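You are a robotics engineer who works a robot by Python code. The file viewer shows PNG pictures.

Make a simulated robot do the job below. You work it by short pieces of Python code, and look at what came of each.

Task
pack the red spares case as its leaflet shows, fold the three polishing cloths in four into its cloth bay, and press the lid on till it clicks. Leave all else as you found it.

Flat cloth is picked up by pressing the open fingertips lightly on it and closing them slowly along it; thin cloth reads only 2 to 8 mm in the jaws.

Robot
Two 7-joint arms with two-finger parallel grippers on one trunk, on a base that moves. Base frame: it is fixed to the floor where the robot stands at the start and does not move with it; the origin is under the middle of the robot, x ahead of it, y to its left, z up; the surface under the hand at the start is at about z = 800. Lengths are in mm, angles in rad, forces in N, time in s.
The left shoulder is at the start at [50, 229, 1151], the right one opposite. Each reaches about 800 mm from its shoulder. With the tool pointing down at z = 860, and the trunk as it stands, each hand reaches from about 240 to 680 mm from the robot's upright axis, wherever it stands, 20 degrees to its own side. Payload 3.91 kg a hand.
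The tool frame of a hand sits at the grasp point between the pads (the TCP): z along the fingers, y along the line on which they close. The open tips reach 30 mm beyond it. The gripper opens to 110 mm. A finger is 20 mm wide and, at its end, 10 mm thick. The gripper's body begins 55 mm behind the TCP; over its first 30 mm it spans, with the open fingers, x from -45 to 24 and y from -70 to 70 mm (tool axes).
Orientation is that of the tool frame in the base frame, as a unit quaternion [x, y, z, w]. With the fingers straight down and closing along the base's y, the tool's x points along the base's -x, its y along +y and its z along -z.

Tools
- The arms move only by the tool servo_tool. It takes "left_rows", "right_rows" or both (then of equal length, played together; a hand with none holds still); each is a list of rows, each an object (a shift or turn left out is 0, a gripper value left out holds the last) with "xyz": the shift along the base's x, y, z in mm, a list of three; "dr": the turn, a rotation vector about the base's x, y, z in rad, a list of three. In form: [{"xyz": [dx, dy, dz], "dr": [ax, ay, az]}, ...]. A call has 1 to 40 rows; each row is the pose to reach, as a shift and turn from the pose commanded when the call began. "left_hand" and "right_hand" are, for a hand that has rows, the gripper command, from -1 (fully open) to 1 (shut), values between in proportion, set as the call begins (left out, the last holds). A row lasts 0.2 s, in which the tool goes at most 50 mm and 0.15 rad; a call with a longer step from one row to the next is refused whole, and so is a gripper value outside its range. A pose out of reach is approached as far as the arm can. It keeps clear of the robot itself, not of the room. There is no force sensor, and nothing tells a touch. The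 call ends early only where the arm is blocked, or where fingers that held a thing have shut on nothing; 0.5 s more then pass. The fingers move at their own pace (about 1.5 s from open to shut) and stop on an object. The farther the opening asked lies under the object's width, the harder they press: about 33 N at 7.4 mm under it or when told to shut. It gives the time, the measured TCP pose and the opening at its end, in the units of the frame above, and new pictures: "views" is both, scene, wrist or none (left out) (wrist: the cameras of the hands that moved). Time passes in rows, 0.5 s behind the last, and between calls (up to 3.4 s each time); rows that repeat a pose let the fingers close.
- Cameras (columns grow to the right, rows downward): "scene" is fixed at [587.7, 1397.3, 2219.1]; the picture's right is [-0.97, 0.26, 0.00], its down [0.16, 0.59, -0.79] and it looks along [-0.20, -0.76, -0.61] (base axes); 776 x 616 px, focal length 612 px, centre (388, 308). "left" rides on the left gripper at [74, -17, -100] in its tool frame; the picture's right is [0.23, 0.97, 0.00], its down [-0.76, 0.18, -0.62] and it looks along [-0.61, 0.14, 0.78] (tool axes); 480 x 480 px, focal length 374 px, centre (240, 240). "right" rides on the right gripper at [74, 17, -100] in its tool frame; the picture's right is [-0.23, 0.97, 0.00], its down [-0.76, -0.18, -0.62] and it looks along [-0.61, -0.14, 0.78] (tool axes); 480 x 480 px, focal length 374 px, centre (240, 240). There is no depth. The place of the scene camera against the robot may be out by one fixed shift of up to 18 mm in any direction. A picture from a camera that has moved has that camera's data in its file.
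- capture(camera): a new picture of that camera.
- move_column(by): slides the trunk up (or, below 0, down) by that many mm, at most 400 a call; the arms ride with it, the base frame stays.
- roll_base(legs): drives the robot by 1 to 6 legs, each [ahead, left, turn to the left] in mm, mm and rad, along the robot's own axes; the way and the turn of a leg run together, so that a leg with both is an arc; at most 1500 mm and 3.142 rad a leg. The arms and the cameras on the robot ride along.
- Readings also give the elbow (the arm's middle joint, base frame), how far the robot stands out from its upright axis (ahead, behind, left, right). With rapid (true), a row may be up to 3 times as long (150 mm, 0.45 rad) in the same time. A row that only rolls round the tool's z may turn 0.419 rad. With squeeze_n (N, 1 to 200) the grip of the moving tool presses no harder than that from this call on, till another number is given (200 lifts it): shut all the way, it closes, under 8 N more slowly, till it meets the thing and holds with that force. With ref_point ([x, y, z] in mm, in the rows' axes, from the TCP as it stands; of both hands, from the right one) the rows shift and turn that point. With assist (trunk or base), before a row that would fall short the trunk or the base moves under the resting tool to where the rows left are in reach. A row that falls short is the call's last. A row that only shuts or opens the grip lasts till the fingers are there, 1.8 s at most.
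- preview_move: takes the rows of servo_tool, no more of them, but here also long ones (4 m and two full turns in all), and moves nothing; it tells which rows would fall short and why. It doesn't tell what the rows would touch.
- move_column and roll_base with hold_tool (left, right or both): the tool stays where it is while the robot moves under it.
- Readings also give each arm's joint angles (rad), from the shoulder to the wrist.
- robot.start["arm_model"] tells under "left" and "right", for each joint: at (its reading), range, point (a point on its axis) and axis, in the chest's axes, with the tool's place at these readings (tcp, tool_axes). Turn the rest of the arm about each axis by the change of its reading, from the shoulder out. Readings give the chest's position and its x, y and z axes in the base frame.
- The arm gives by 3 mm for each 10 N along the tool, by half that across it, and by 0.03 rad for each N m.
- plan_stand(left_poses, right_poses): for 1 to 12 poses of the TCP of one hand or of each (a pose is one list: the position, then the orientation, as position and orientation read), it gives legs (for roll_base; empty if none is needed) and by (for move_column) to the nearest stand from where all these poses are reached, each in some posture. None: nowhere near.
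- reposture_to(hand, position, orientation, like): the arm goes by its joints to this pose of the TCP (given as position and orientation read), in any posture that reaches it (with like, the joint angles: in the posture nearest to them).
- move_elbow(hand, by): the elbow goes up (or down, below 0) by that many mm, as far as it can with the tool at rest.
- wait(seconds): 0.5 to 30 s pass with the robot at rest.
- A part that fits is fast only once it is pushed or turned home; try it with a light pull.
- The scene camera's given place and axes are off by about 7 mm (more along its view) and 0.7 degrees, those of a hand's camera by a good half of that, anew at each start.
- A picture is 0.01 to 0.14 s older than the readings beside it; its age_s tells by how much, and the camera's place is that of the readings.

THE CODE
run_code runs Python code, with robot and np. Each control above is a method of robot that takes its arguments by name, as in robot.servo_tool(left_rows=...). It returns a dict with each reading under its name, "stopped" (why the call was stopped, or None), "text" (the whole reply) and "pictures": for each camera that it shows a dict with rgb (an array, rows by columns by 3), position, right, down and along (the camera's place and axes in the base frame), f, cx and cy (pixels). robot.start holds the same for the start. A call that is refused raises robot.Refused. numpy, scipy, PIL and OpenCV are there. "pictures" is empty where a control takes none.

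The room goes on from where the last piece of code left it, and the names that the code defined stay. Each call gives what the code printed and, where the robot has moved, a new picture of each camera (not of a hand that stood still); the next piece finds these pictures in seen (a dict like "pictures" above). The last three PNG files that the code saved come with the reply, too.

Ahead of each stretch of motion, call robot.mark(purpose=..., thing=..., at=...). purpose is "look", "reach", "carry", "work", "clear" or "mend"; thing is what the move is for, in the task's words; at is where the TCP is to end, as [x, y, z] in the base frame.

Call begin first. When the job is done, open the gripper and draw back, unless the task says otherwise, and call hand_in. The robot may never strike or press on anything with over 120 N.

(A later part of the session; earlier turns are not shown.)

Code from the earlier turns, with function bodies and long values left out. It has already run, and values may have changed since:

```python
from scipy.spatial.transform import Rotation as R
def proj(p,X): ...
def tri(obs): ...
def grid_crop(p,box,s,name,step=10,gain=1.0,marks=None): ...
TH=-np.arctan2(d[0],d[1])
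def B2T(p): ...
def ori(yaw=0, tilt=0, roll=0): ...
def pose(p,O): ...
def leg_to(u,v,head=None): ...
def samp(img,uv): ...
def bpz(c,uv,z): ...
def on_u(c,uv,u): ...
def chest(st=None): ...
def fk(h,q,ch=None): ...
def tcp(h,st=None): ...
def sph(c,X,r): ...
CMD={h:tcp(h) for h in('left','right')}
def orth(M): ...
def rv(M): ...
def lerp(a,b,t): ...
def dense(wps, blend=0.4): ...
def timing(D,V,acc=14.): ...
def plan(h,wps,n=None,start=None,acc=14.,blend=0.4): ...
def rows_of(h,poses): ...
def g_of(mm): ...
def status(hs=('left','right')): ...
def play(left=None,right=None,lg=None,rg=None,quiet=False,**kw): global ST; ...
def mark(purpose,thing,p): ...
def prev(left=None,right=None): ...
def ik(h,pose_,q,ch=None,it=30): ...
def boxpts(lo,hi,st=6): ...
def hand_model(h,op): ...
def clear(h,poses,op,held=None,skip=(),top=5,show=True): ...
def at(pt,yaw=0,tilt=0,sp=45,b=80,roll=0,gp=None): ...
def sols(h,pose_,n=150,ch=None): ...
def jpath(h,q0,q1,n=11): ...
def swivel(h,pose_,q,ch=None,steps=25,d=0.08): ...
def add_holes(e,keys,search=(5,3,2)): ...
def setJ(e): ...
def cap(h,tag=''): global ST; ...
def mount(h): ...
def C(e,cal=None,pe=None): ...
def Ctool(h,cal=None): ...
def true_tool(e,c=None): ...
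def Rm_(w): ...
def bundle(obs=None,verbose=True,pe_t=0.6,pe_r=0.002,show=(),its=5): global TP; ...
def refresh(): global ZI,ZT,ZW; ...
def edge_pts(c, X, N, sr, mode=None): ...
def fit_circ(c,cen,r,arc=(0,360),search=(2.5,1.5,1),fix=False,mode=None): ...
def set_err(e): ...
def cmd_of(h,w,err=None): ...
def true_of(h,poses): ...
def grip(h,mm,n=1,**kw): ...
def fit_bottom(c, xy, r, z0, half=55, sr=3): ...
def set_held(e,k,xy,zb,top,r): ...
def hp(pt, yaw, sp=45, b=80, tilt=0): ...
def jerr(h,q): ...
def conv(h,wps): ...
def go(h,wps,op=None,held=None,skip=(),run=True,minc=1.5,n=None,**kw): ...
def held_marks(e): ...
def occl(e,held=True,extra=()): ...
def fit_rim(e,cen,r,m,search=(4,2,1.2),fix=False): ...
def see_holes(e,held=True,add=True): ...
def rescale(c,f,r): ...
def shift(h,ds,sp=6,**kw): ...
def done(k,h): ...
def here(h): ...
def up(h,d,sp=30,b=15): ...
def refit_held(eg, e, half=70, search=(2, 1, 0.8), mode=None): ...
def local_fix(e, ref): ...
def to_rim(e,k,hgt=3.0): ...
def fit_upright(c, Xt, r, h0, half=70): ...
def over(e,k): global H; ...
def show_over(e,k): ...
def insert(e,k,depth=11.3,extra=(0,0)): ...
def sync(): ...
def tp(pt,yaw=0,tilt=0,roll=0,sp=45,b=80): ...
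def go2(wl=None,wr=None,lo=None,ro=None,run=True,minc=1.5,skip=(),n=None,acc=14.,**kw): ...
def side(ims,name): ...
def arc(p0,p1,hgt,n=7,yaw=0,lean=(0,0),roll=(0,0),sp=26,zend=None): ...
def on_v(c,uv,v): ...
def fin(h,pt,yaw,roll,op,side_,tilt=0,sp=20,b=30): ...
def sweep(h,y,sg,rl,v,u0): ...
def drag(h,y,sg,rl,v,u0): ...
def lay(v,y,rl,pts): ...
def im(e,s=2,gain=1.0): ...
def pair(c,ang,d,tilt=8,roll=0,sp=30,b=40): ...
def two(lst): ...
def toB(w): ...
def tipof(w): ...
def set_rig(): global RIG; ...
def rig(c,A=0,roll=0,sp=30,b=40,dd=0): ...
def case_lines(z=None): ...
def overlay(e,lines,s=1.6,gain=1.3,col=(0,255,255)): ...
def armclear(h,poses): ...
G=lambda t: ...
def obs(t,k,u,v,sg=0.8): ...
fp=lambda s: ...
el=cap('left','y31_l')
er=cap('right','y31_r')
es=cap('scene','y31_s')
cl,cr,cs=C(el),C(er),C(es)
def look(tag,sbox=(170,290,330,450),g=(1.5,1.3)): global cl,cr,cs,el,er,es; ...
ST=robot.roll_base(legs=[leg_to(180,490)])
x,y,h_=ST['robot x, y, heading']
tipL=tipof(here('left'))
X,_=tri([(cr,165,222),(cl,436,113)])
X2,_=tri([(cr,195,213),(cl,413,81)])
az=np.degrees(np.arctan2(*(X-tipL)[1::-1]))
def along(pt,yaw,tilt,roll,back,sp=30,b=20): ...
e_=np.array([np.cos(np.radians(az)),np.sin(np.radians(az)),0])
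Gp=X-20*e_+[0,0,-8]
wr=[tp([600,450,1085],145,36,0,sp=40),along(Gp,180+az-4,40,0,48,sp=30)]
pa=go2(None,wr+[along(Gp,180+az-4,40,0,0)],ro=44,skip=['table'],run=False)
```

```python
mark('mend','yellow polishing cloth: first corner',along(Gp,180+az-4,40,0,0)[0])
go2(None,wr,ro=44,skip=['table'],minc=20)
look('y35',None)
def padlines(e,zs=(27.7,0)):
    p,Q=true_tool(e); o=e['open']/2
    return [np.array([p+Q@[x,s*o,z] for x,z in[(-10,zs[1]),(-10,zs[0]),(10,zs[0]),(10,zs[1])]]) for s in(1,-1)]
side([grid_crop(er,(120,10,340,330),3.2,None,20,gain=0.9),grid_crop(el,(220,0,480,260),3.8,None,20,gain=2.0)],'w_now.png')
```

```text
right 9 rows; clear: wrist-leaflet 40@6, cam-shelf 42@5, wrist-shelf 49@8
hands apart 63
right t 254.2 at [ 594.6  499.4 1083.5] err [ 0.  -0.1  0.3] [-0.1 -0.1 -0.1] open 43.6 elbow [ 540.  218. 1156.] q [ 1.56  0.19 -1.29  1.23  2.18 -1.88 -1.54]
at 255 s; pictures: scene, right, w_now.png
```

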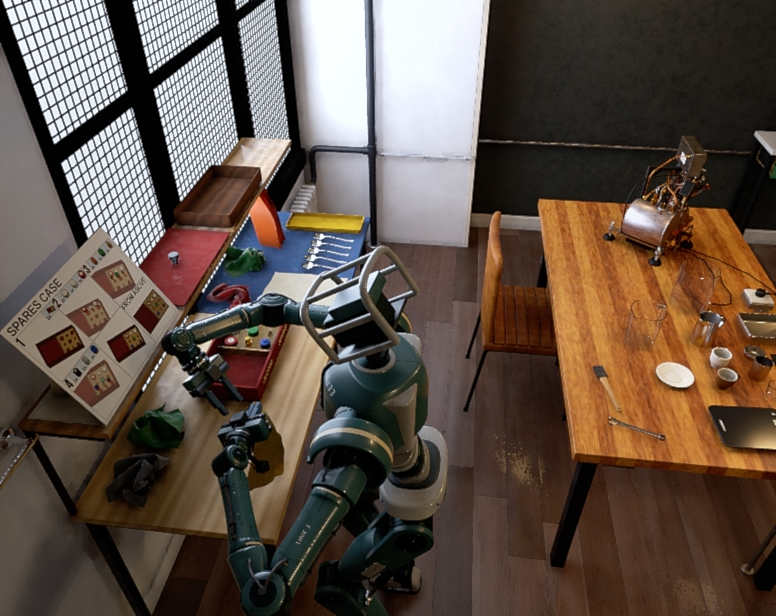

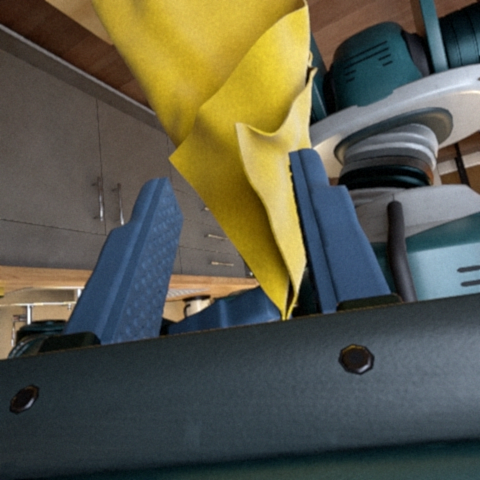

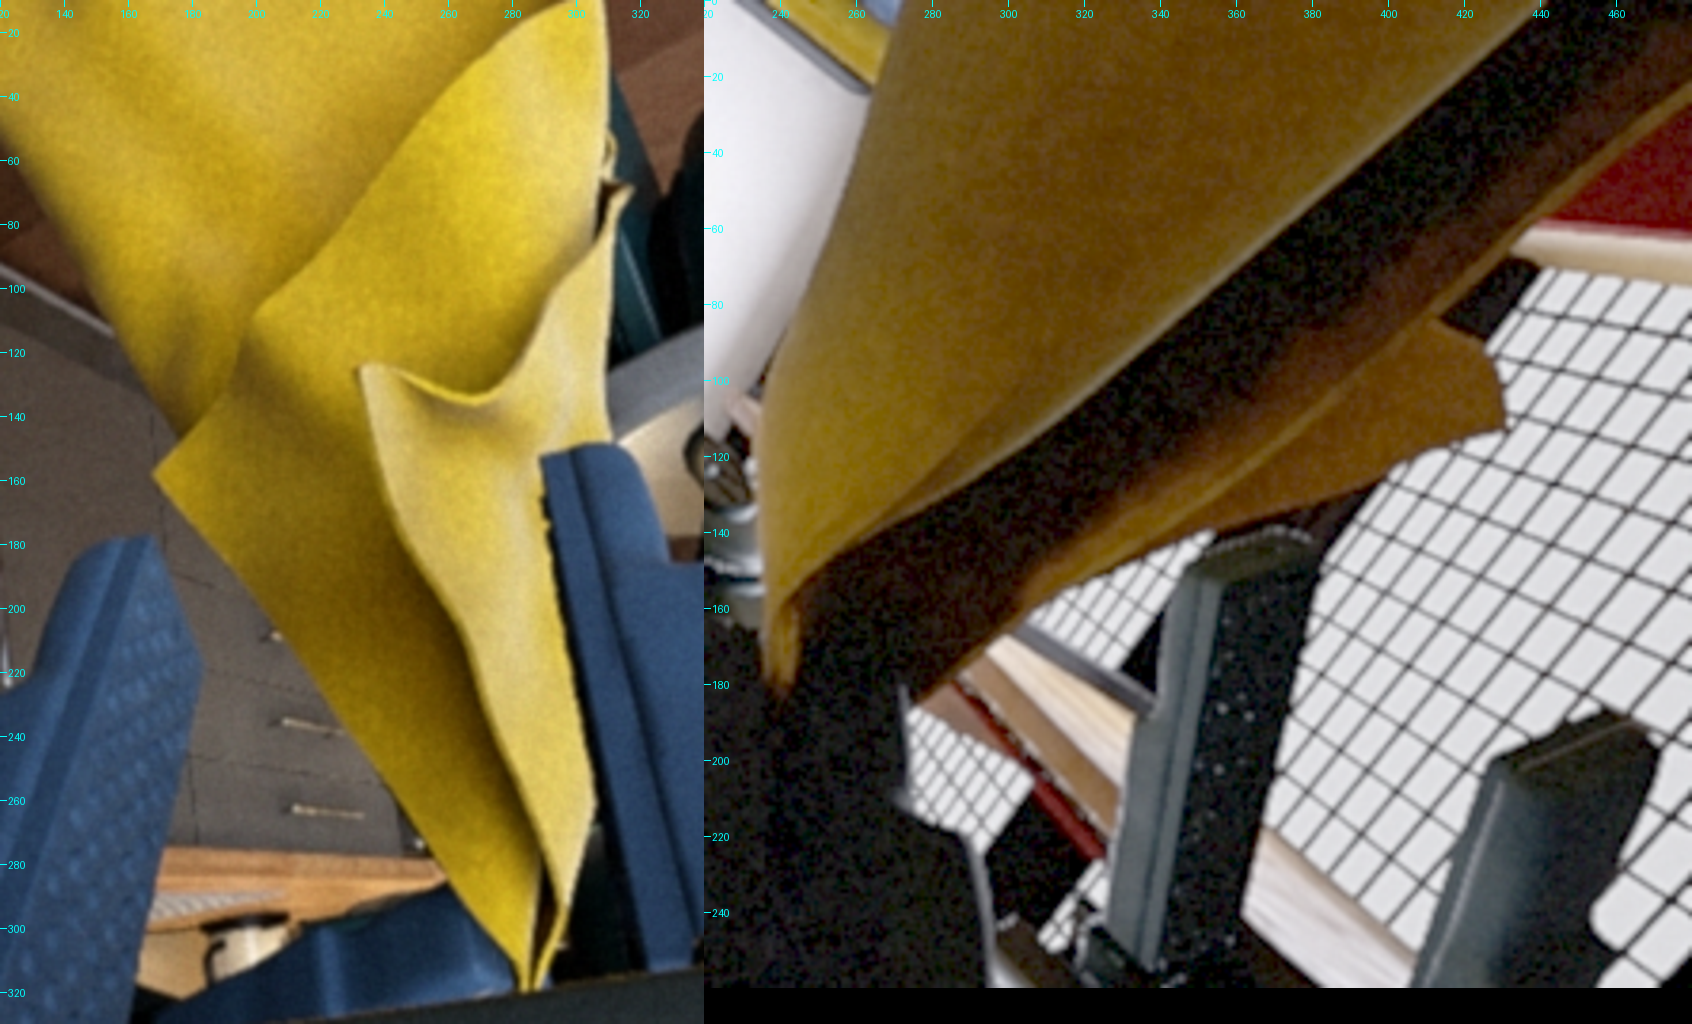

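```python
X1,r_=tri([(cr,233,124),(cl,430.5,113)]); print('L1',X1.round(0),r_,np.linalg.norm(X1-tipL).round(0))
d=bpz(cr,(167.5,157.5),1000)-cr['position']; d/=np.linalg.norm(d)
cprev=C(G('y34_r'))
for t in np.arange(130,260,10):
    P=cr['position']+t*d; print(t,P.round(0),'from pinch',np.linalg.norm(P-tipL).round(0),'left',proj(cl,P).round(0),'prev right',proj(cprev,P).round(0),'scene',proj(cs,P).round(0))
grid_crop(es,(190,370,310,500),7,'s_now.png',20,gain=1.4)
```

```text
L1 [ 570.  506. 1032.] [array([0.5, 0.3]), array([ 0.6, -0. ])] 104.0
130 [ 603.  516. 1054.] from pinch 116.0 left [453. 191.] prev right [107. 257.] scene [224. 410.]
140 [ 596.  521. 1050.] from pinch 111.0 left [459. 181.] prev right [118. 252.] scene [226. 413.]
150 [ 589.  527. 1045.] from pinch 107.0 left [465. 169.] prev right [128. 248.] scene [228. 416.]
160 [ 582.  533. 1041.] from pinch 103.0 left [472. 157.] prev right [138. 244.] scene [230. 419.]
170 [ 575.  538. 1036.] from pinch 101.0 left [480. 143.] prev right [147. 240.] scene [232. 422.]
180 [ 568.  544. 1032.] from pinch 99.0 left [489. 128.] prev right [156. 237.] scene [235. 425.]
190 [ 561.  550. 1028.] from pinch 98.0 left [499. 110.] prev right [164. 234.] scene [237. 428.]
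200 [ 554.  555. 1023.] from pinch 98.0 left [511.  90.] prev right [171. 230.] scene [239. 431.]
210 [ 547.  561. 1019.] from pinch 100.0 left [524.  66.] prev right [178. 228.] scene [241. 435.]
220 [ 540.  567. 1015.] from pinch 102.0 left [540.  39.] prev right [185. 225.] scene [243. 438.]
230 [ 533.  572. 1010.] from pinch 105.0 left [558.   6.] prev right [191. 222.] scene [246. 441.]
240 [ 526.  578. 1006.] from pinch 109.0 left [581. -33.] prev right [197. 220.] scene [248. 444.]
250 [ 519.  584. 1001.] from pinch 114.0 left [608. -82.] prev right [203. 218.] scene [250. 447.]
at 255 s; pictures: s_now.png
```

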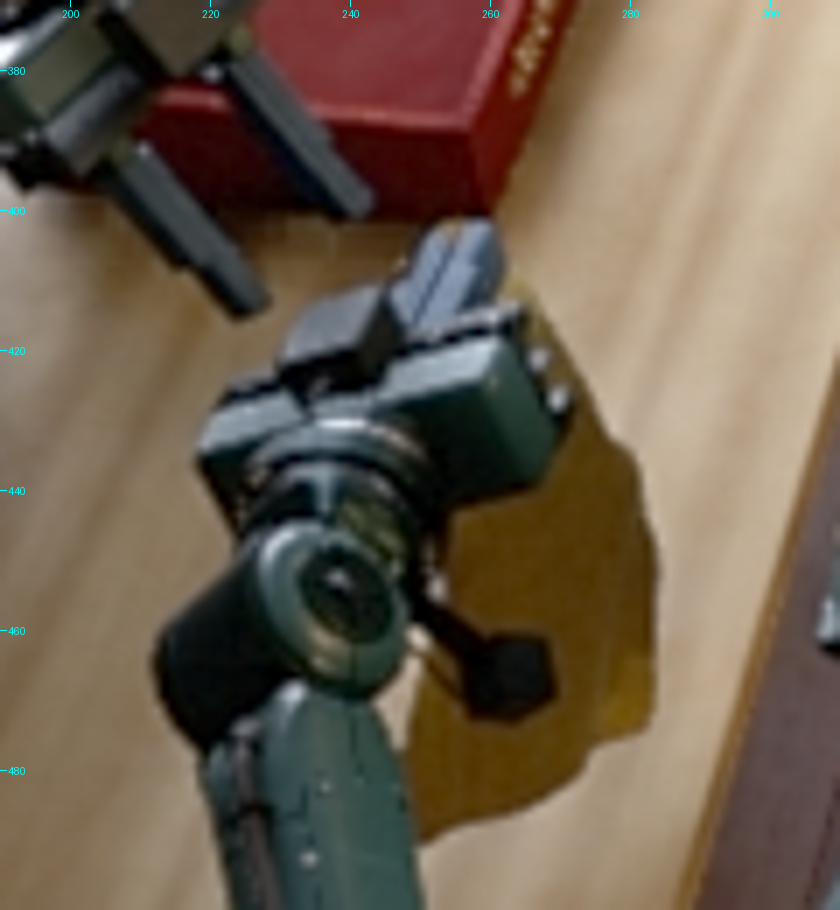

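```python
az=np.degrees(np.arctan2(*(X1-tipL)[1::-1])); e_=np.array([np.cos(np.radians(az)),np.sin(np.radians(az)),0]); Gp=X1-21*e_+[0,0,-9]
print(az,Gp)
go2(None,[along(Gp,159,40,0,0,sp=18)],skip=['table'],minc=20)
er=cap('right','y36a_r'); a=im(er,1.6,1.1)
play(right=[CMD['right']],rg=0,squeeze_n=25)
look('y36',None); side([a,im(er,1.6,1.1)],'w0.png')
```

```text
-21.48036795904918 [ 550.46971868  513.85870196 1022.96095149]
right 4 rows; clear: wrist-leaflet 45@0, wrist-shelf 48@0, cam-shelf 54@0
hands apart 50
right t 256.2 at [ 569.9  504.2 1045.7] err [-0.1 -0.1  0.7] [-0.2 -0.2  0.2] open 43.6 elbow [ 538.  204. 1135.] q [ 1.5   0.23 -1.34  1.38  2.17 -1.78 -1.5 ]
right t 257.9 at [ 570.   503.9 1045.3] err [ 0.1 -0.3  0.3] [-0.1 -0.1 -0.3] open 2.2 elbow [ 537.  202. 1134.] q [ 1.5   0.24 -1.34  1.38  2.17 -1.77 -1.49]
at 259 s; pictures: scene, right, w_now.png, w0.png
```

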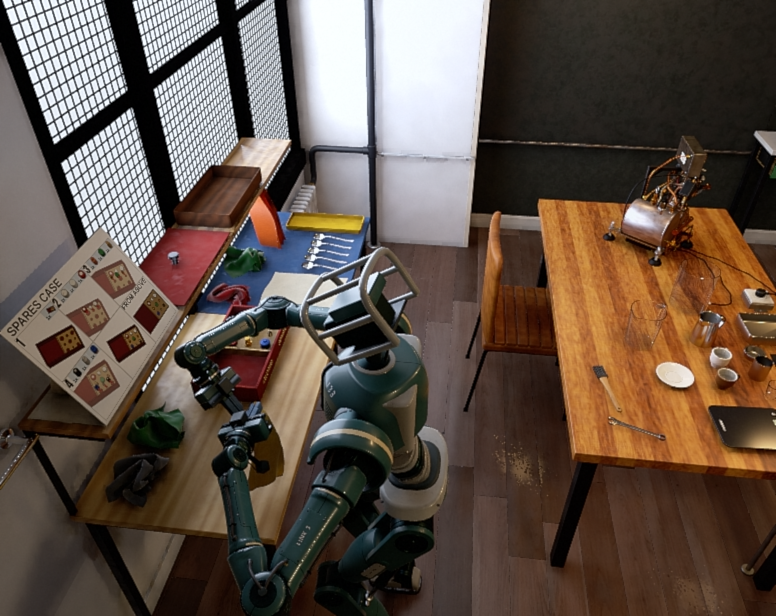

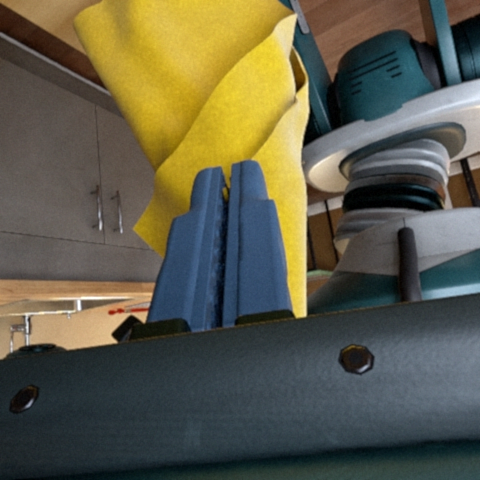

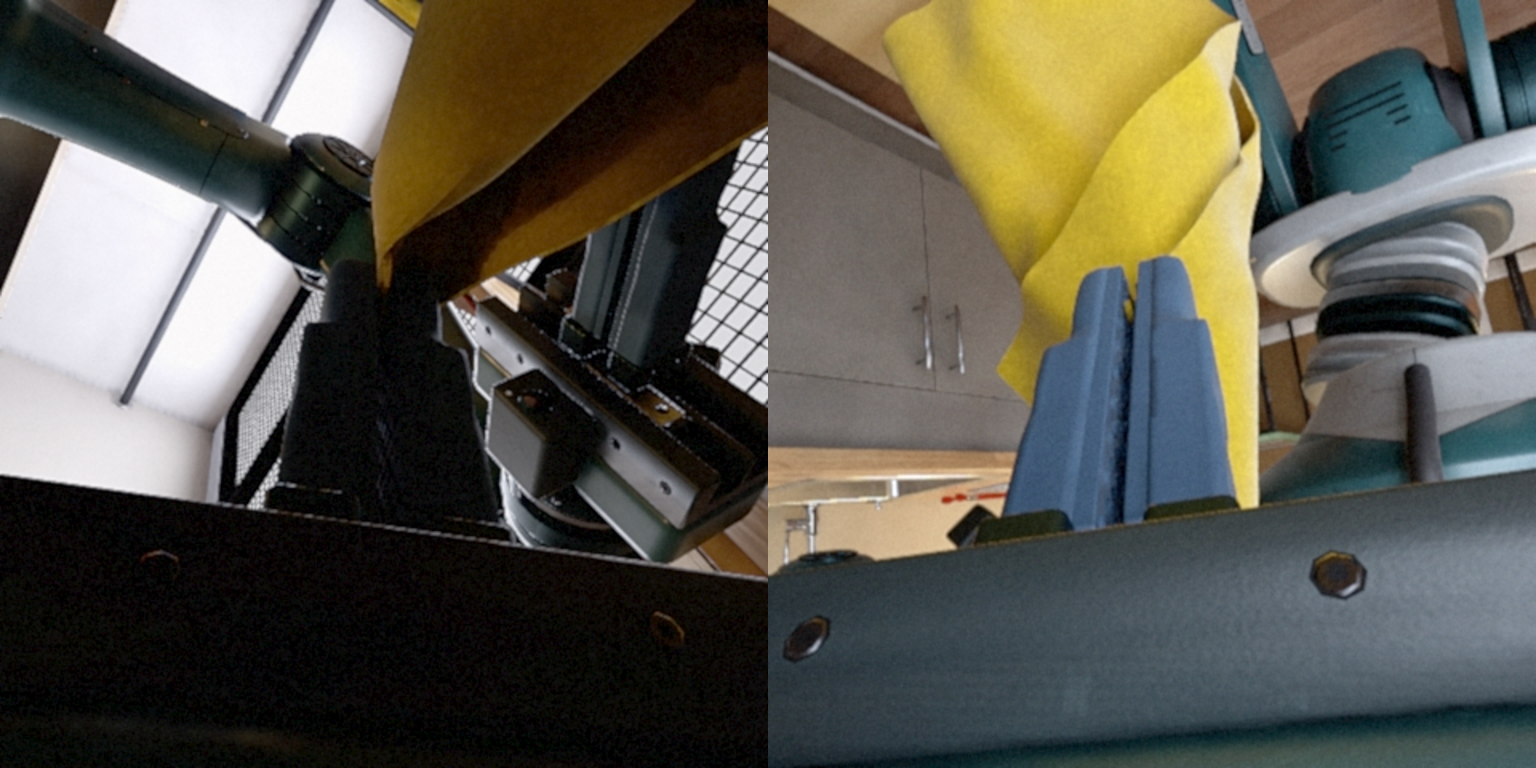

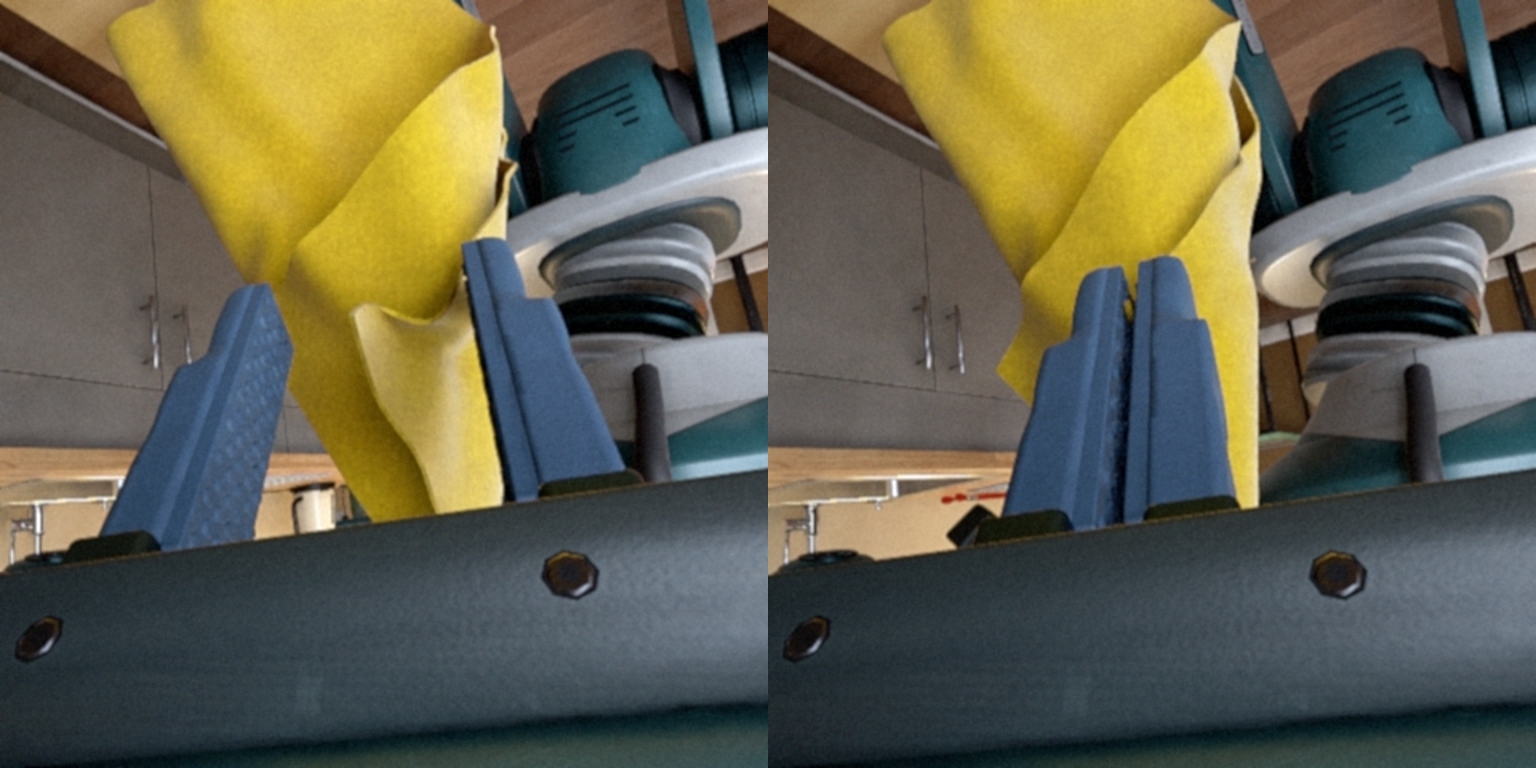

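```python
wr1=[tp([552,497,1090],140,35,0,sp=36),tp([540,484,1152],112,30,0,sp=36)]
wr2=[tp([548,440,1200],90,25,0,sp=30)]
wl2=[tp([502,590,1105],-35,65,-52,sp=30),tp([535,655,1040],-70,66,-18,sp=40),tp([548,665,985],-90,66,0,sp=40)]
pa=go2(None,wr1,skip=['table'],run=False); armclear('right',pa['right'])
print([round(np.linalg.norm(tipof(b)-tipL)) for b in pa['right']])
pa=go2(wl2,wr1+wr2,skip=['table'],lo=50,run=False)
for h in pa: armclear(h,pa[h])
```

```text
right 10 rows; clear: wrist-shelf 61@0, wrist-leaflet 68@0, neck-shelf 80@0
hands apart 47
every row is in reach
right arm clear 53 @ 0 ik err 0.1 q end [ 1.83  0.53 -1.26  1.77  2.19 -1.51 -0.57] elbow [ 497.  115. 1227.]
[93, 84, 75, 70, 69, 70, 73, 79, 84, 87]
left 14 rows; clear: body-shelf 171@9, body-leaflet 187@8, finger-shelf 213@8
right 14 rows; clear: wrist-shelf 61@0, wrist-leaflet 68@0, neck-shelf 81@0
hands apart 50
every row is in reach
left arm clear 236 @ 10 ik err 0.3 q end [ 0.79  1.4  -0.97  2.03  2.52 -0.97 -1.42] elbow [ 290. 1018. 1110.]
right arm clear 53 @ 0 ik err 0.1 q end [ 2.01  0.64 -1.28  1.79  2.18 -1.57 -0.22] elbow [ 465.   88. 1267.]
at 259 s; pictures: scene
```

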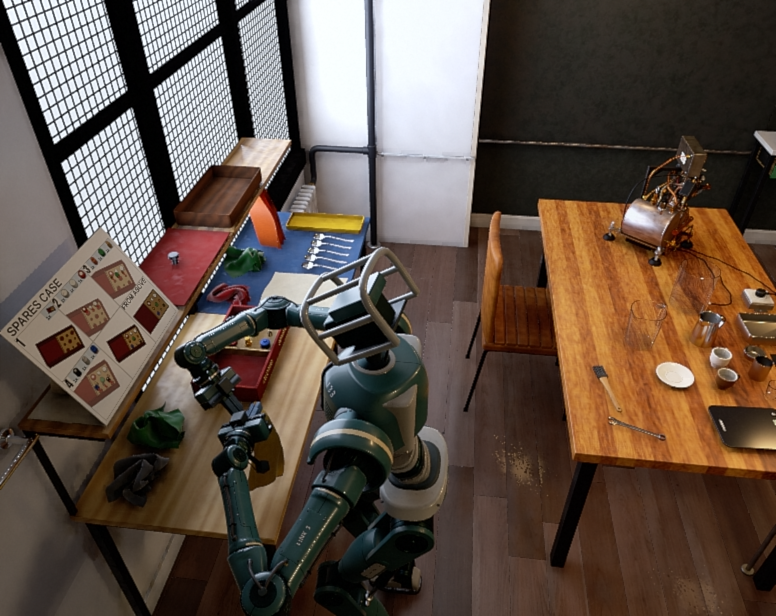

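```python
mark('mend','yellow polishing cloth: hang from one corner',wr2[-1][0])
go2(None,wr1,skip=['table'],minc=20)
play(left=[CMD['left']],lg=30,quiet=True)
go2(wl2,wr2,skip=['table'],lo=50,minc=20)
```

```text
right 10 rows; clear: wrist-shelf 61@0, wrist-leaflet 68@0, neck-shelf 80@0
hands apart 47
right t 261.2 at [ 546.9  468.5 1177.4] err [-0.6  0.4  0. ] [-0.1  0.1  0.1] open 2.2 elbow [ 498.  117. 1224.] q [ 1.82  0.53 -1.25  1.77  2.18 -1.52 -0.56]
left 8 rows; clear: body-shelf 171@5, body-leaflet 187@4, finger-shelf 213@4
right 8 rows; clear: body-leaflet 155@0, body-shelf 155@0, wrist-leaflet 167@0
hands apart 82
left t 264.5 at [548.3 692.7 997. ] err [-0.2  0.2 -0.5] [-0.  -0.2 -0. ] open 50.4 elbow [ 289. 1018. 1107.] q [ 0.74  1.4  -0.92  2.03  2.51 -0.98 -1.41]
right t 264.5 at [ 549.8  424.7 1226.4] err [-0.  -0.5 -0.3] [-0.1  0.1 -0.1] open 2.2 elbow [ 467.   88. 1265.] q [ 2.    0.64 -1.27  1.79  2.17 -1.58 -0.22]
at 265 s; pictures: scene, right, left
```

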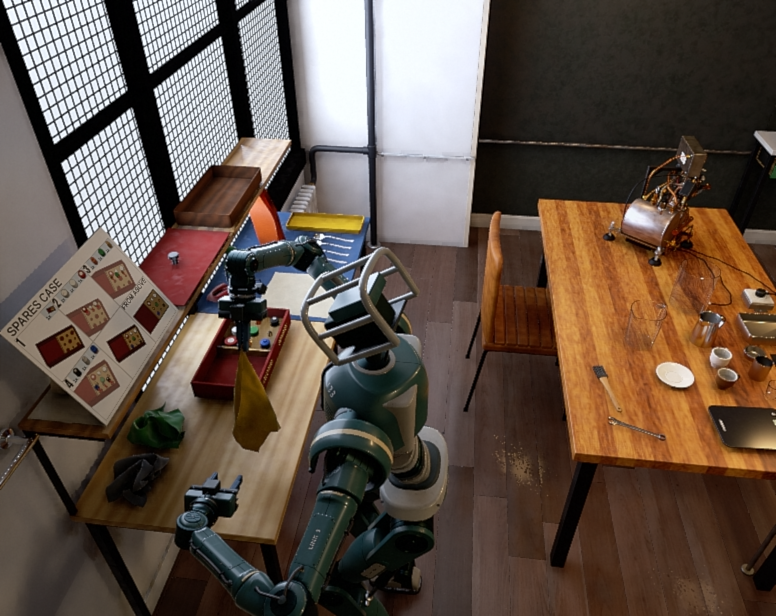

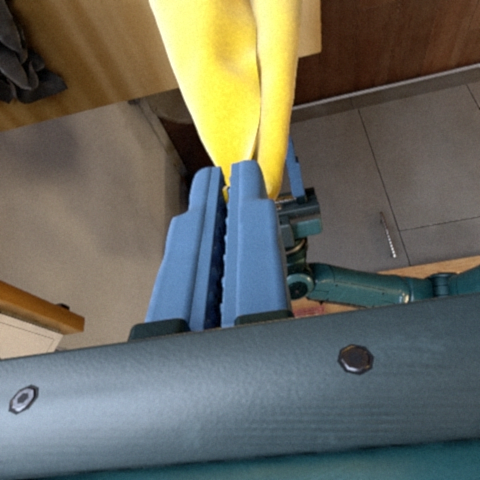

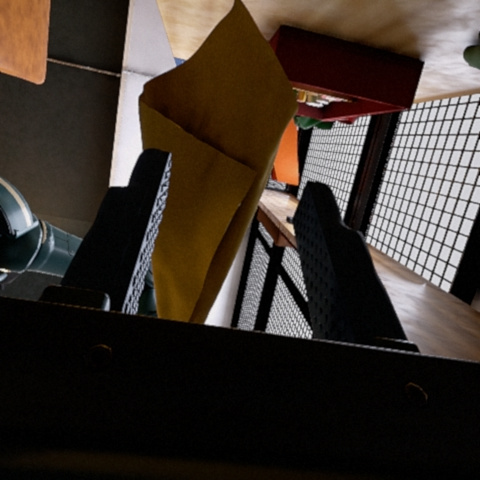

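```python
look('y37',(170,330,330,520),(1.5,1.2))
```

```text
at 266 s; pictures: w_now.png, s_now.png
```

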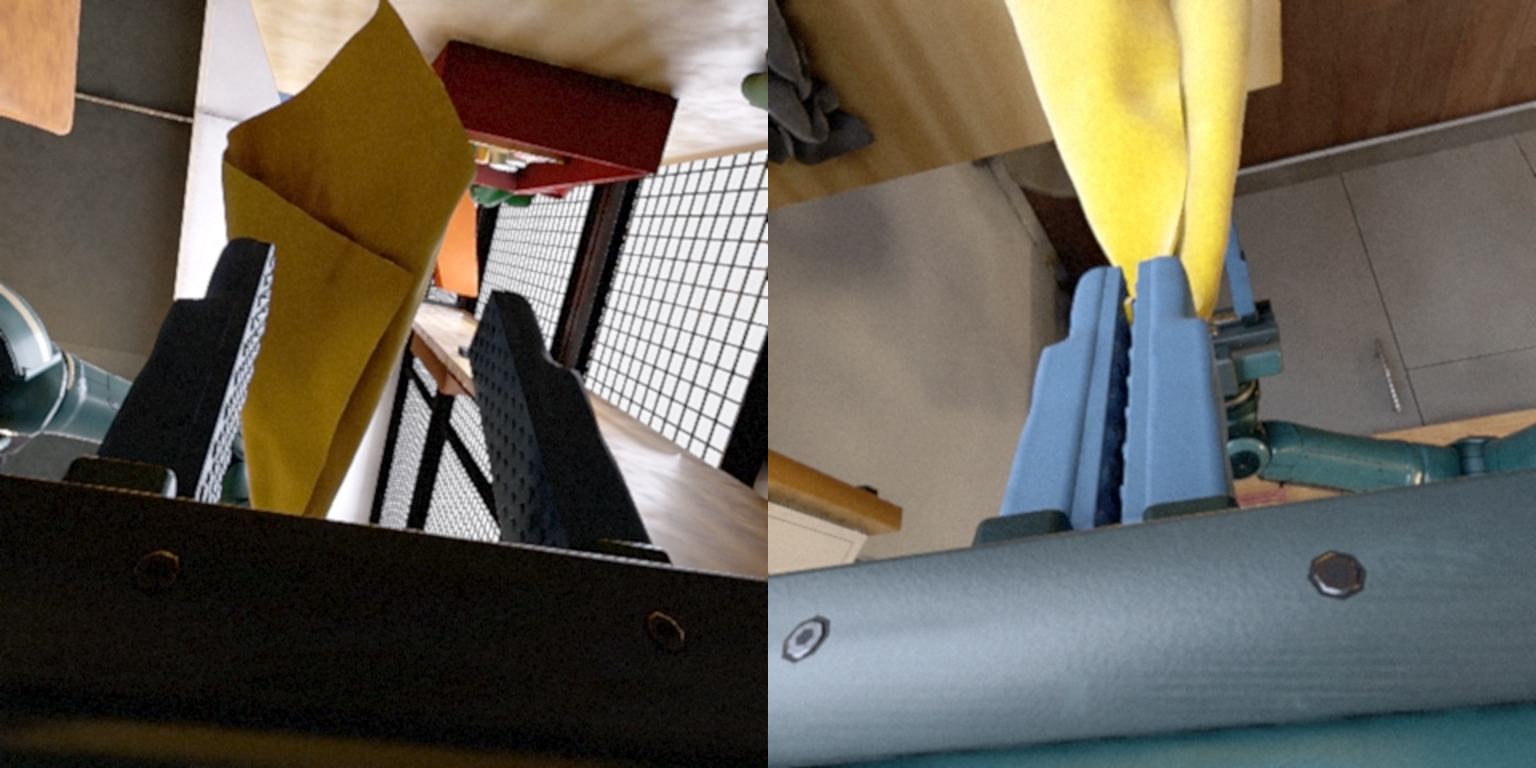

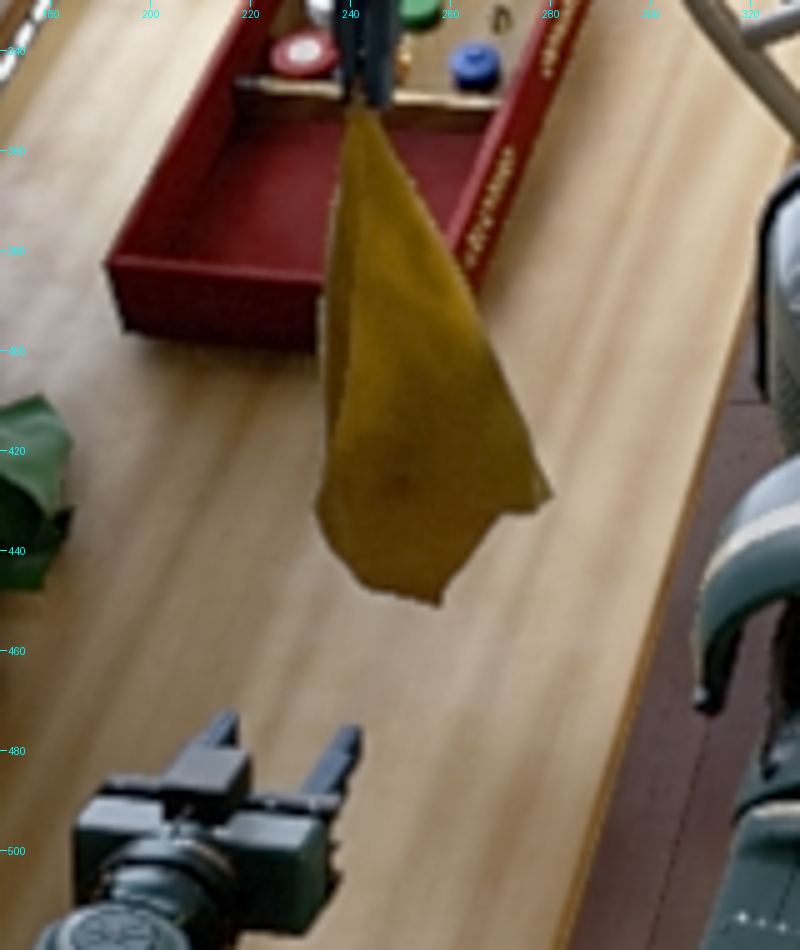

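```python
def stretch(e,box,s,step=20,lo=2,hi=99.5,marks=None,mask=None):
    x0,y0,x1,y1=box; a=e['rgb'][y0:y1,x0:x1].astype(float)
    g=a.mean(2); sel=g if mask is None else g[mask(a)]
    l,h=np.percentile(sel,[lo,hi]); b=np.clip((a-l*0.8)/(h*1.25-l*0.8),0,1)*255
    e2=dict(e); full=e['rgb'].copy(); full[y0:y1,x0:x1]=b.astype(np.uint8); e2['rgb']=full
    return grid_crop(e2,box,s,None,step)
def avgcap(h,n=6):
    L=[robot.capture(camera=h)['pictures'][h]['rgb'].astype(float) for _ in range(n)]
    print('frame diff',np.abs(L[0]-L[-1]).mean().round(2)); return np.mean(L,0)
def gray(e,box,s,lo,hi,ch=0,step=20):
    e2=dict(e); a=e['rgb'][...,ch].astype(float); a=np.clip((a-lo)/(hi-lo),0,1)*255; e2['rgb']=np.repeat(a[...,None],3,2).astype(np.uint8); return grid_crop(e2,box,s,None,step)
look('y38',None)
print(es['rgb'][420,250],el['rgb'][200,200])
side([gray(es,(220,340,295,460),8,50,125),gray(el,(120,0,320,330),3,40,120)],'w_now.png')
```

```text
[48 26  0] [63 33  0]
at 266 s; pictures: w_now.png
```

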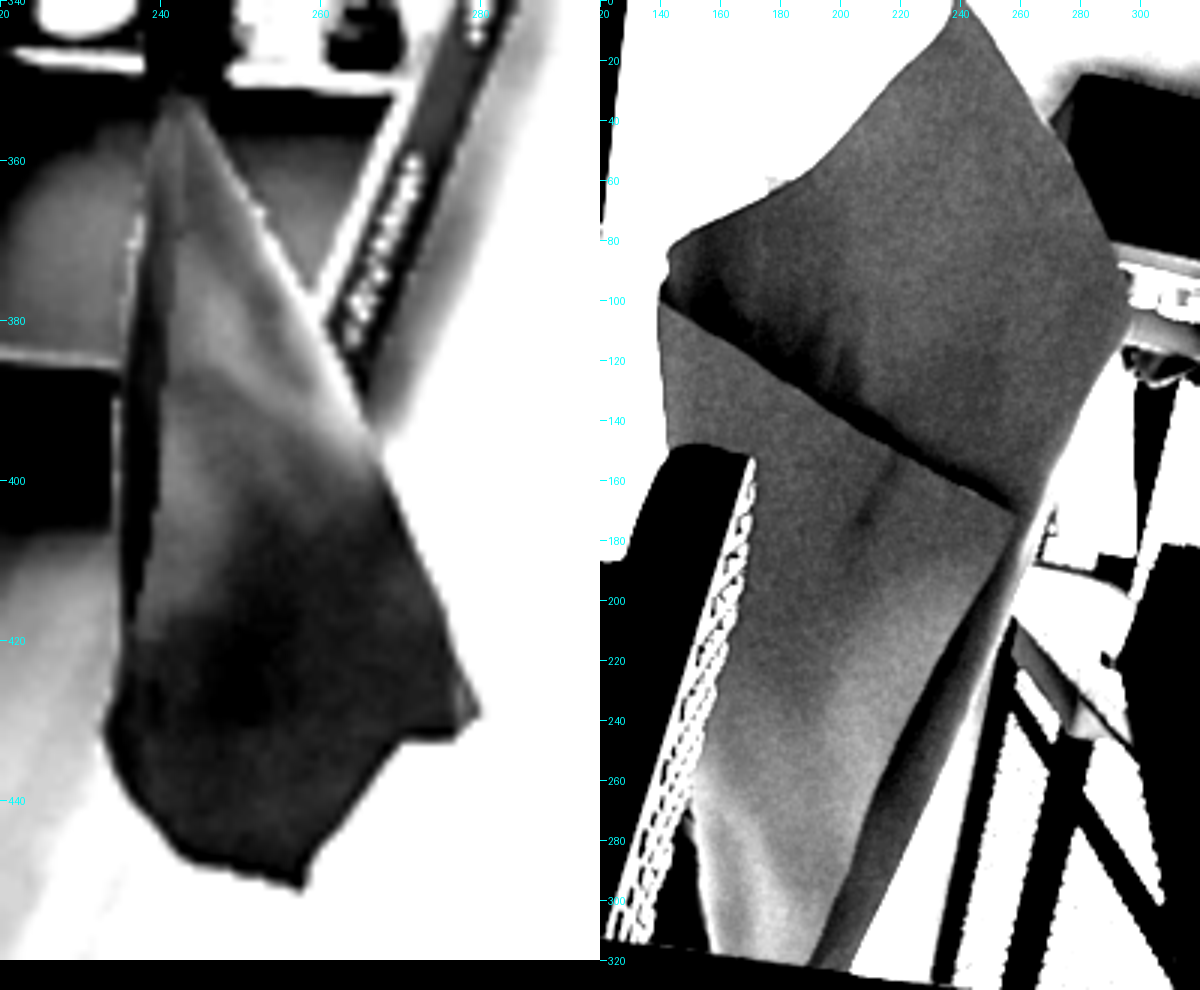

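```python
tipR=tipof(here('right')); print(tipR.round(0))
def rayd(c,uv):
    d=c['right']*(uv[0]-c['cx'])/c['f']+c['down']*(uv[1]-c['cy'])/c['f']+c['along']; return d/np.linalg.norm(d)
def scan(c,uv,ts,others,ref):
    d=rayd(c,uv)
    for t in ts:
        P=c['position']+t*d; print(t,P.round(0),'dist',np.linalg.norm(P-ref).round(0),*[proj(o,P).round(1) for o in others])
scan(cl,(259,171),range(260,400,15),[cs,cr],tipR)
print(tri([(cl,139,100),(cs,277,432)]),tri([(cl,240,-2),(cs,258,451.5)]),tri([(cl,297,100),(cs,233,432)]),tri([(cl,143,82),(cs,280,429)]),sep='\n')
```

```text
[ 548.  440. 1200.]
260 [575. 553. 983.] dist 246.0 [233.6 440.4] [212.6  71.8]
275 [577. 539. 984.] dist 239.0 [234.4 435.7] [205.5  59.4]
290 [580. 524. 985.] dist 233.0 [235.3 431. ] [197.8  45.9]
305 [582. 509. 986.] dist 227.0 [236.1 426.4] [189.4  31.3]
320 [585. 494. 987.] dist 223.0 [236.9 421.8] [180.3  15.5]
335 [587. 480. 988.] dist 219.0 [237.7 417.3] [170.4  -1.9]
350 [590. 465. 989.] dist 217.0 [238.5 412.9] [159.5 -20.9]
365 [592. 450. 989.] dist 215.0 [239.3 408.6] [147.5 -41.9]
380 [595. 435. 990.] dist 215.0 [240.  404.3] [134.2 -65.1]
395 [597. 420. 991.] dist 215.0 [240.8 400. ] [119.4 -90.9]
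(array([480.74256105, 487.30317172, 951.45642602]), [array([1.2, 1. ]), array([0.4, 0.2])])
(array([544.88173766, 489.35455087, 863.79119378]), [array([0.8, 0.8]), array([0.3, 0.1])])
(array([608.92657607, 478.37135308, 923.97436232]), [array([2.1, 1.1]), array([0.8, 0.1])])
(array([479.41809608, 463.93348337, 935.89033303]), [array([2.4, 1.9]), array([0.7, 0.4])])
at 266 s; pictures: none, as the robot has not moved
```

```python
wr=[tp([575,440,1200],150,22,0,sp=30)]
Cn=np.array([527,506,985.])
wl=[along(Cn,-104,72,0,75,sp=30)]
mark('mend','yellow polishing cloth: second corner',wl[-1][0])
pa=go2(wl,wr,skip=['table'],lo=34,run=False,acc=6.)
for h in pa: armclear(h,pa[h])
go2(wl,wr,skip=['table'],lo=34,minc=20,acc=6.)
```

```text
left 16 rows; clear: body-shelf 151@15, wrist-shelf 162@15, neck-shelf 165@15
right 16 rows; clear: cam-leaflet 87@15, wrist-leaflet 100@15, neck-leaflet 113@15
hands apart 216
every row is in reach
left arm clear 157 @ 15 ik err 0.2 q end [ 0.88  1.05 -0.96  1.96  2.42 -1.09 -1.29] elbow [ 369.  977. 1052.]
right arm clear 93 @ 15 ik err 0.3 q end [ 1.91  0.34 -1.24  1.33  2.23 -2.01 -1.32] elbow [ 511.  171. 1256.]
left 16 rows; clear: body-shelf 151@15, wrist-shelf 162@15, neck-shelf 165@15
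right 16 rows; clear: cam-leaflet 87@15, wrist-leaflet 100@15, neck-leaflet 113@15
hands apart 216
left t 269.7 at [ 551.   603.4 1017.6] err [-0.5  0.4 -0. ] [ 0.  -0.1  0.3] open 34.2 elbow [ 368.  978. 1058.] q [ 0.9   1.07 -1.    1.96  2.44 -1.07 -1.31]
right t 269.7 at [ 586.   431.3 1228.1] err [ 0.1 -0.1  1. ] [ 0.   0.1 -0. ] open 2.2 elbow [ 502.  166. 1276.] q [ 1.99  0.36 -1.36  1.33  2.31 -1.95 -1.37]
at 270 s; pictures: scene, right, left
```

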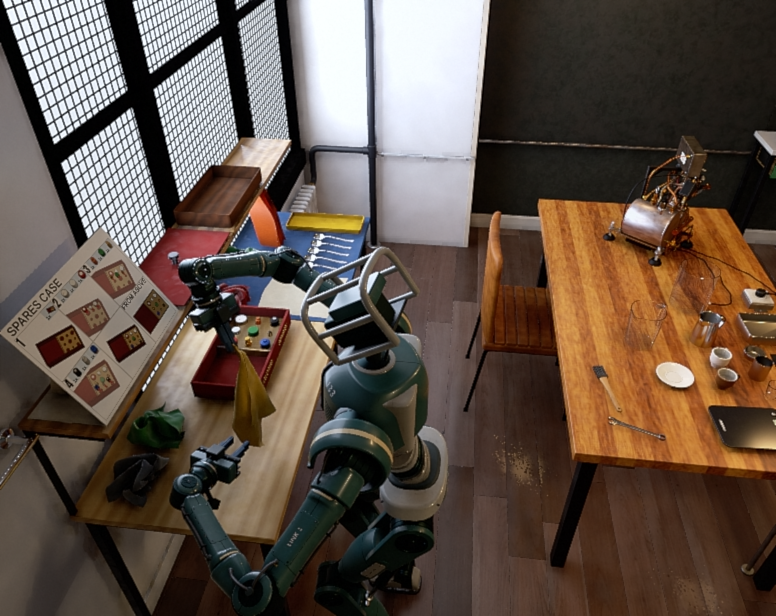

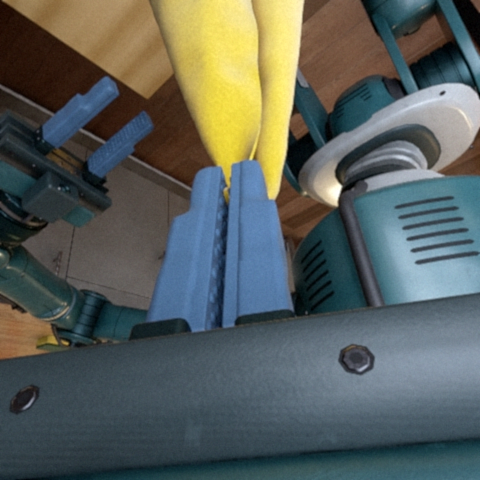

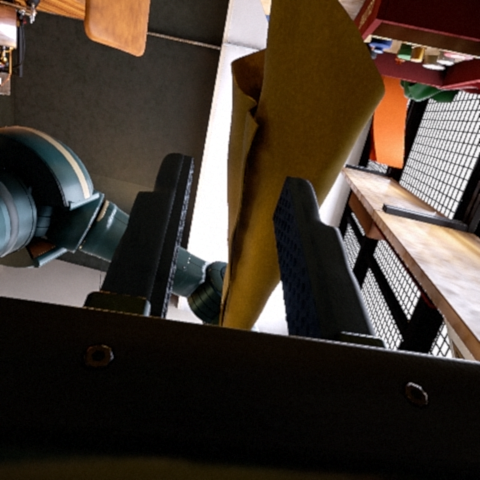

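```python
look('y39',None)
side([grid_crop(es,(200,340,300,490),6,None,20,gain=1.6),grid_crop(el,(100,0,380,330),3,None,20,gain=1.6)],'w_now.png')
```

```text
at 270 s; pictures: w_now.png
```

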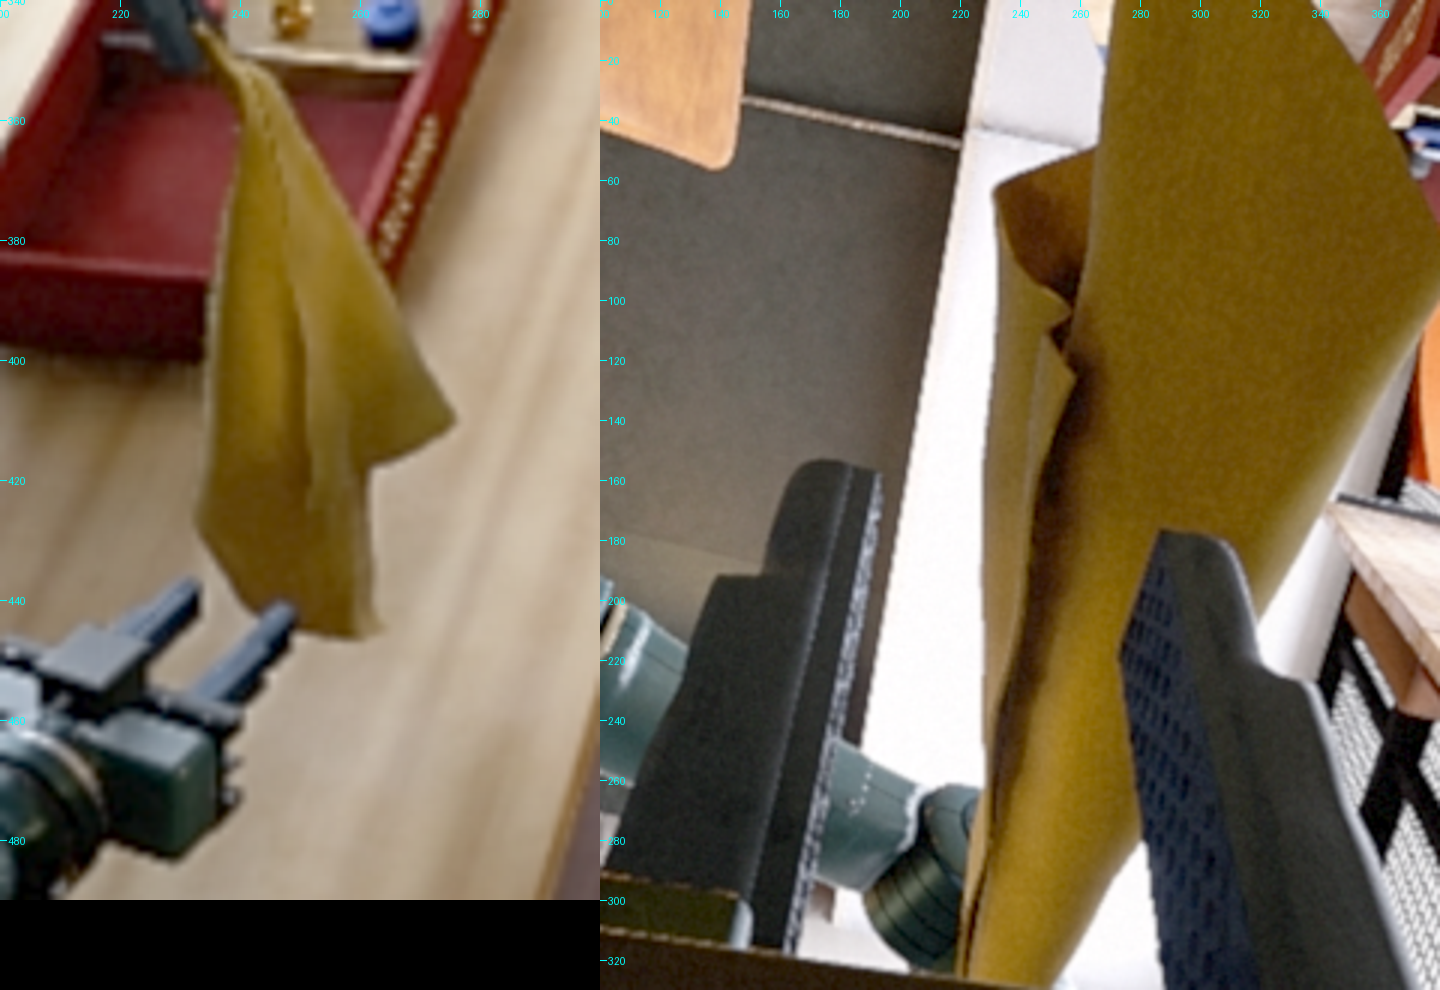

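```python
tipR=tipof(here('right'))
scan(cl,(258.5,125),range(170,260,10),[cs],tipR)
print(tri([(cl,258.5,125),(cs,252,425)]))
# rigid check: the earlier view, carried along with the turn
Rz=R.from_euler('z',60,degrees=True).as_matrix(); c0=dict(C(G('y38_l'))); p0=np.array([548,440,1200.])
c0['position']=tipR+Rz@(c0['position']-p0)
for k in('right','down','along'): c0[k]=Rz@c0[k]
print(tri([(cl,258.5,125),(c0,259,171)])); print('fold',tri([(cl,231,63),(cs,276,410)]),'main fold',tri([(cl,384,88),(cs,233,427)]),'bottom',bpz(cs,(263,445),865))
gray(es,(225,380,285,455),12,35,120,step=10).save('s_now.png')
```

```text
170 [546. 548. 985.] dist 243.0 [245.  439.6]
180 [545. 538. 985.] dist 238.0 [246.5 436.5]
190 [544. 528. 986.] dist 234.0 [248.  433.4]
200 [543. 518. 986.] dist 230.0 [249.5 430.4]
210 [542. 509. 987.] dist 227.0 [251.  427.4]
220 [541. 499. 987.] dist 223.0 [252.4 424.5]
230 [540. 489. 988.] dist 221.0 [253.9 421.5]
240 [539. 479. 988.] dist 218.0 [255.3 418.6]
250 [538. 469. 989.] dist 217.0 [256.7 415.8]
(array([541.41803568, 500.58682132, 987.07846944]), [array([0.3, 0.2]), array([0.1, 0. ])])
(array([541.26914143, 500.92228701, 986.77366467]), [array([ 0.1, -0.4]), array([-0. ,  0.2])])
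fold (array([503.32487095, 412.088415  , 952.77906987]), [array([1.6, 1.5]), array([0.5, 0.3])]) main fold (array([603.42938989, 485.93805851, 954.17969914]), [array([0.3, 0.2]), array([0.1, 0. ])]) bottom [537.88355976 466.13349753 865.        ]
at 270 s; pictures: s_now.png
```

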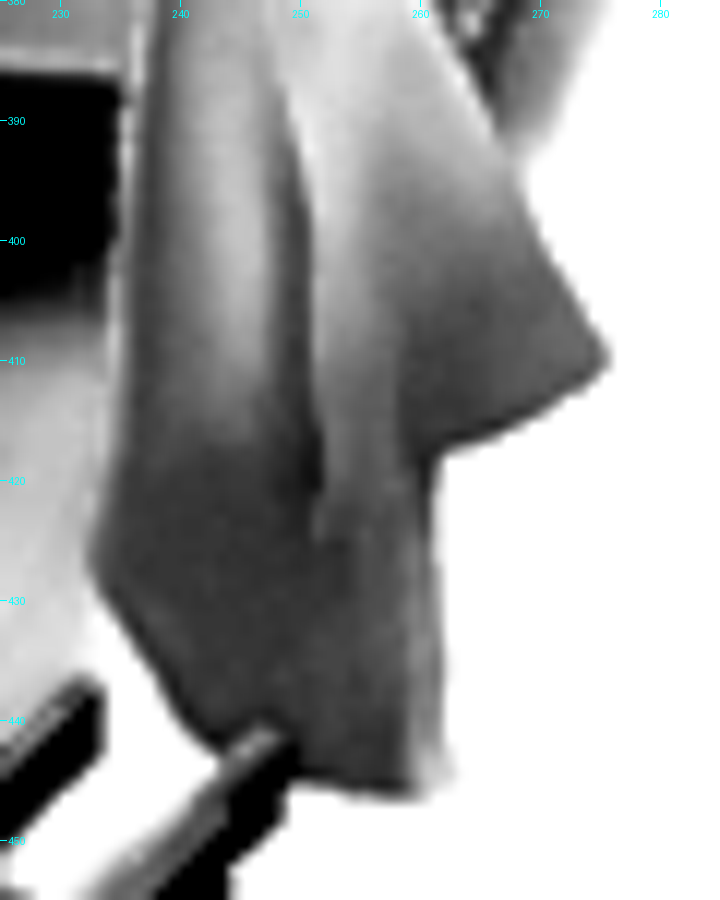

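```python
Cn=np.array([541.3,500.7,987]); Gp=Cn+20*np.array([-0.37,-0.87,-0.33])+10*np.array([0.15,-0.27,0.95])+[1,0,0]
wl=[along(Gp,-108,72,0,45,sp=30),along(Gp,-108,72,0,0,sp=16)]
mark('mend','yellow polishing cloth: second corner',wl[-1][0])
go2(wl,None,skip=['table'],minc=20)
el=cap('left','y40a_l'); a=im(el,1.6,1.6)
play(left=[CMD['left']],lg=0,squeeze_n=25)
look('y40',(200,340,300,490)); side([a,im(el,1.6,1.6)],'w_now.png')
```

```text
left 6 rows; clear: wrist-shelf 137@2, body-shelf 146@1, neck-shelf 153@2
hands apart 162
left t 271.5 at [546.1 507.8 999.2] err [ 0.1 -0.1  0.2] [-0.1 -0.1  0.1] open 34.2 elbow [ 427.  925. 1027.] q [ 0.97  0.8  -1.13  1.93  2.26 -0.96 -1.18]
left t 273.2 at [545.8 507.8 999. ] err [-0.3 -0.1 -0. ] [-0.1 -0.1  0.1] open 2.5 elbow [ 427.  925. 1027.] q [ 0.97  0.8  -1.13  1.93  2.26 -0.96 -1.18]
at 273 s; pictures: scene, left, s_now.png, w_now.png
```

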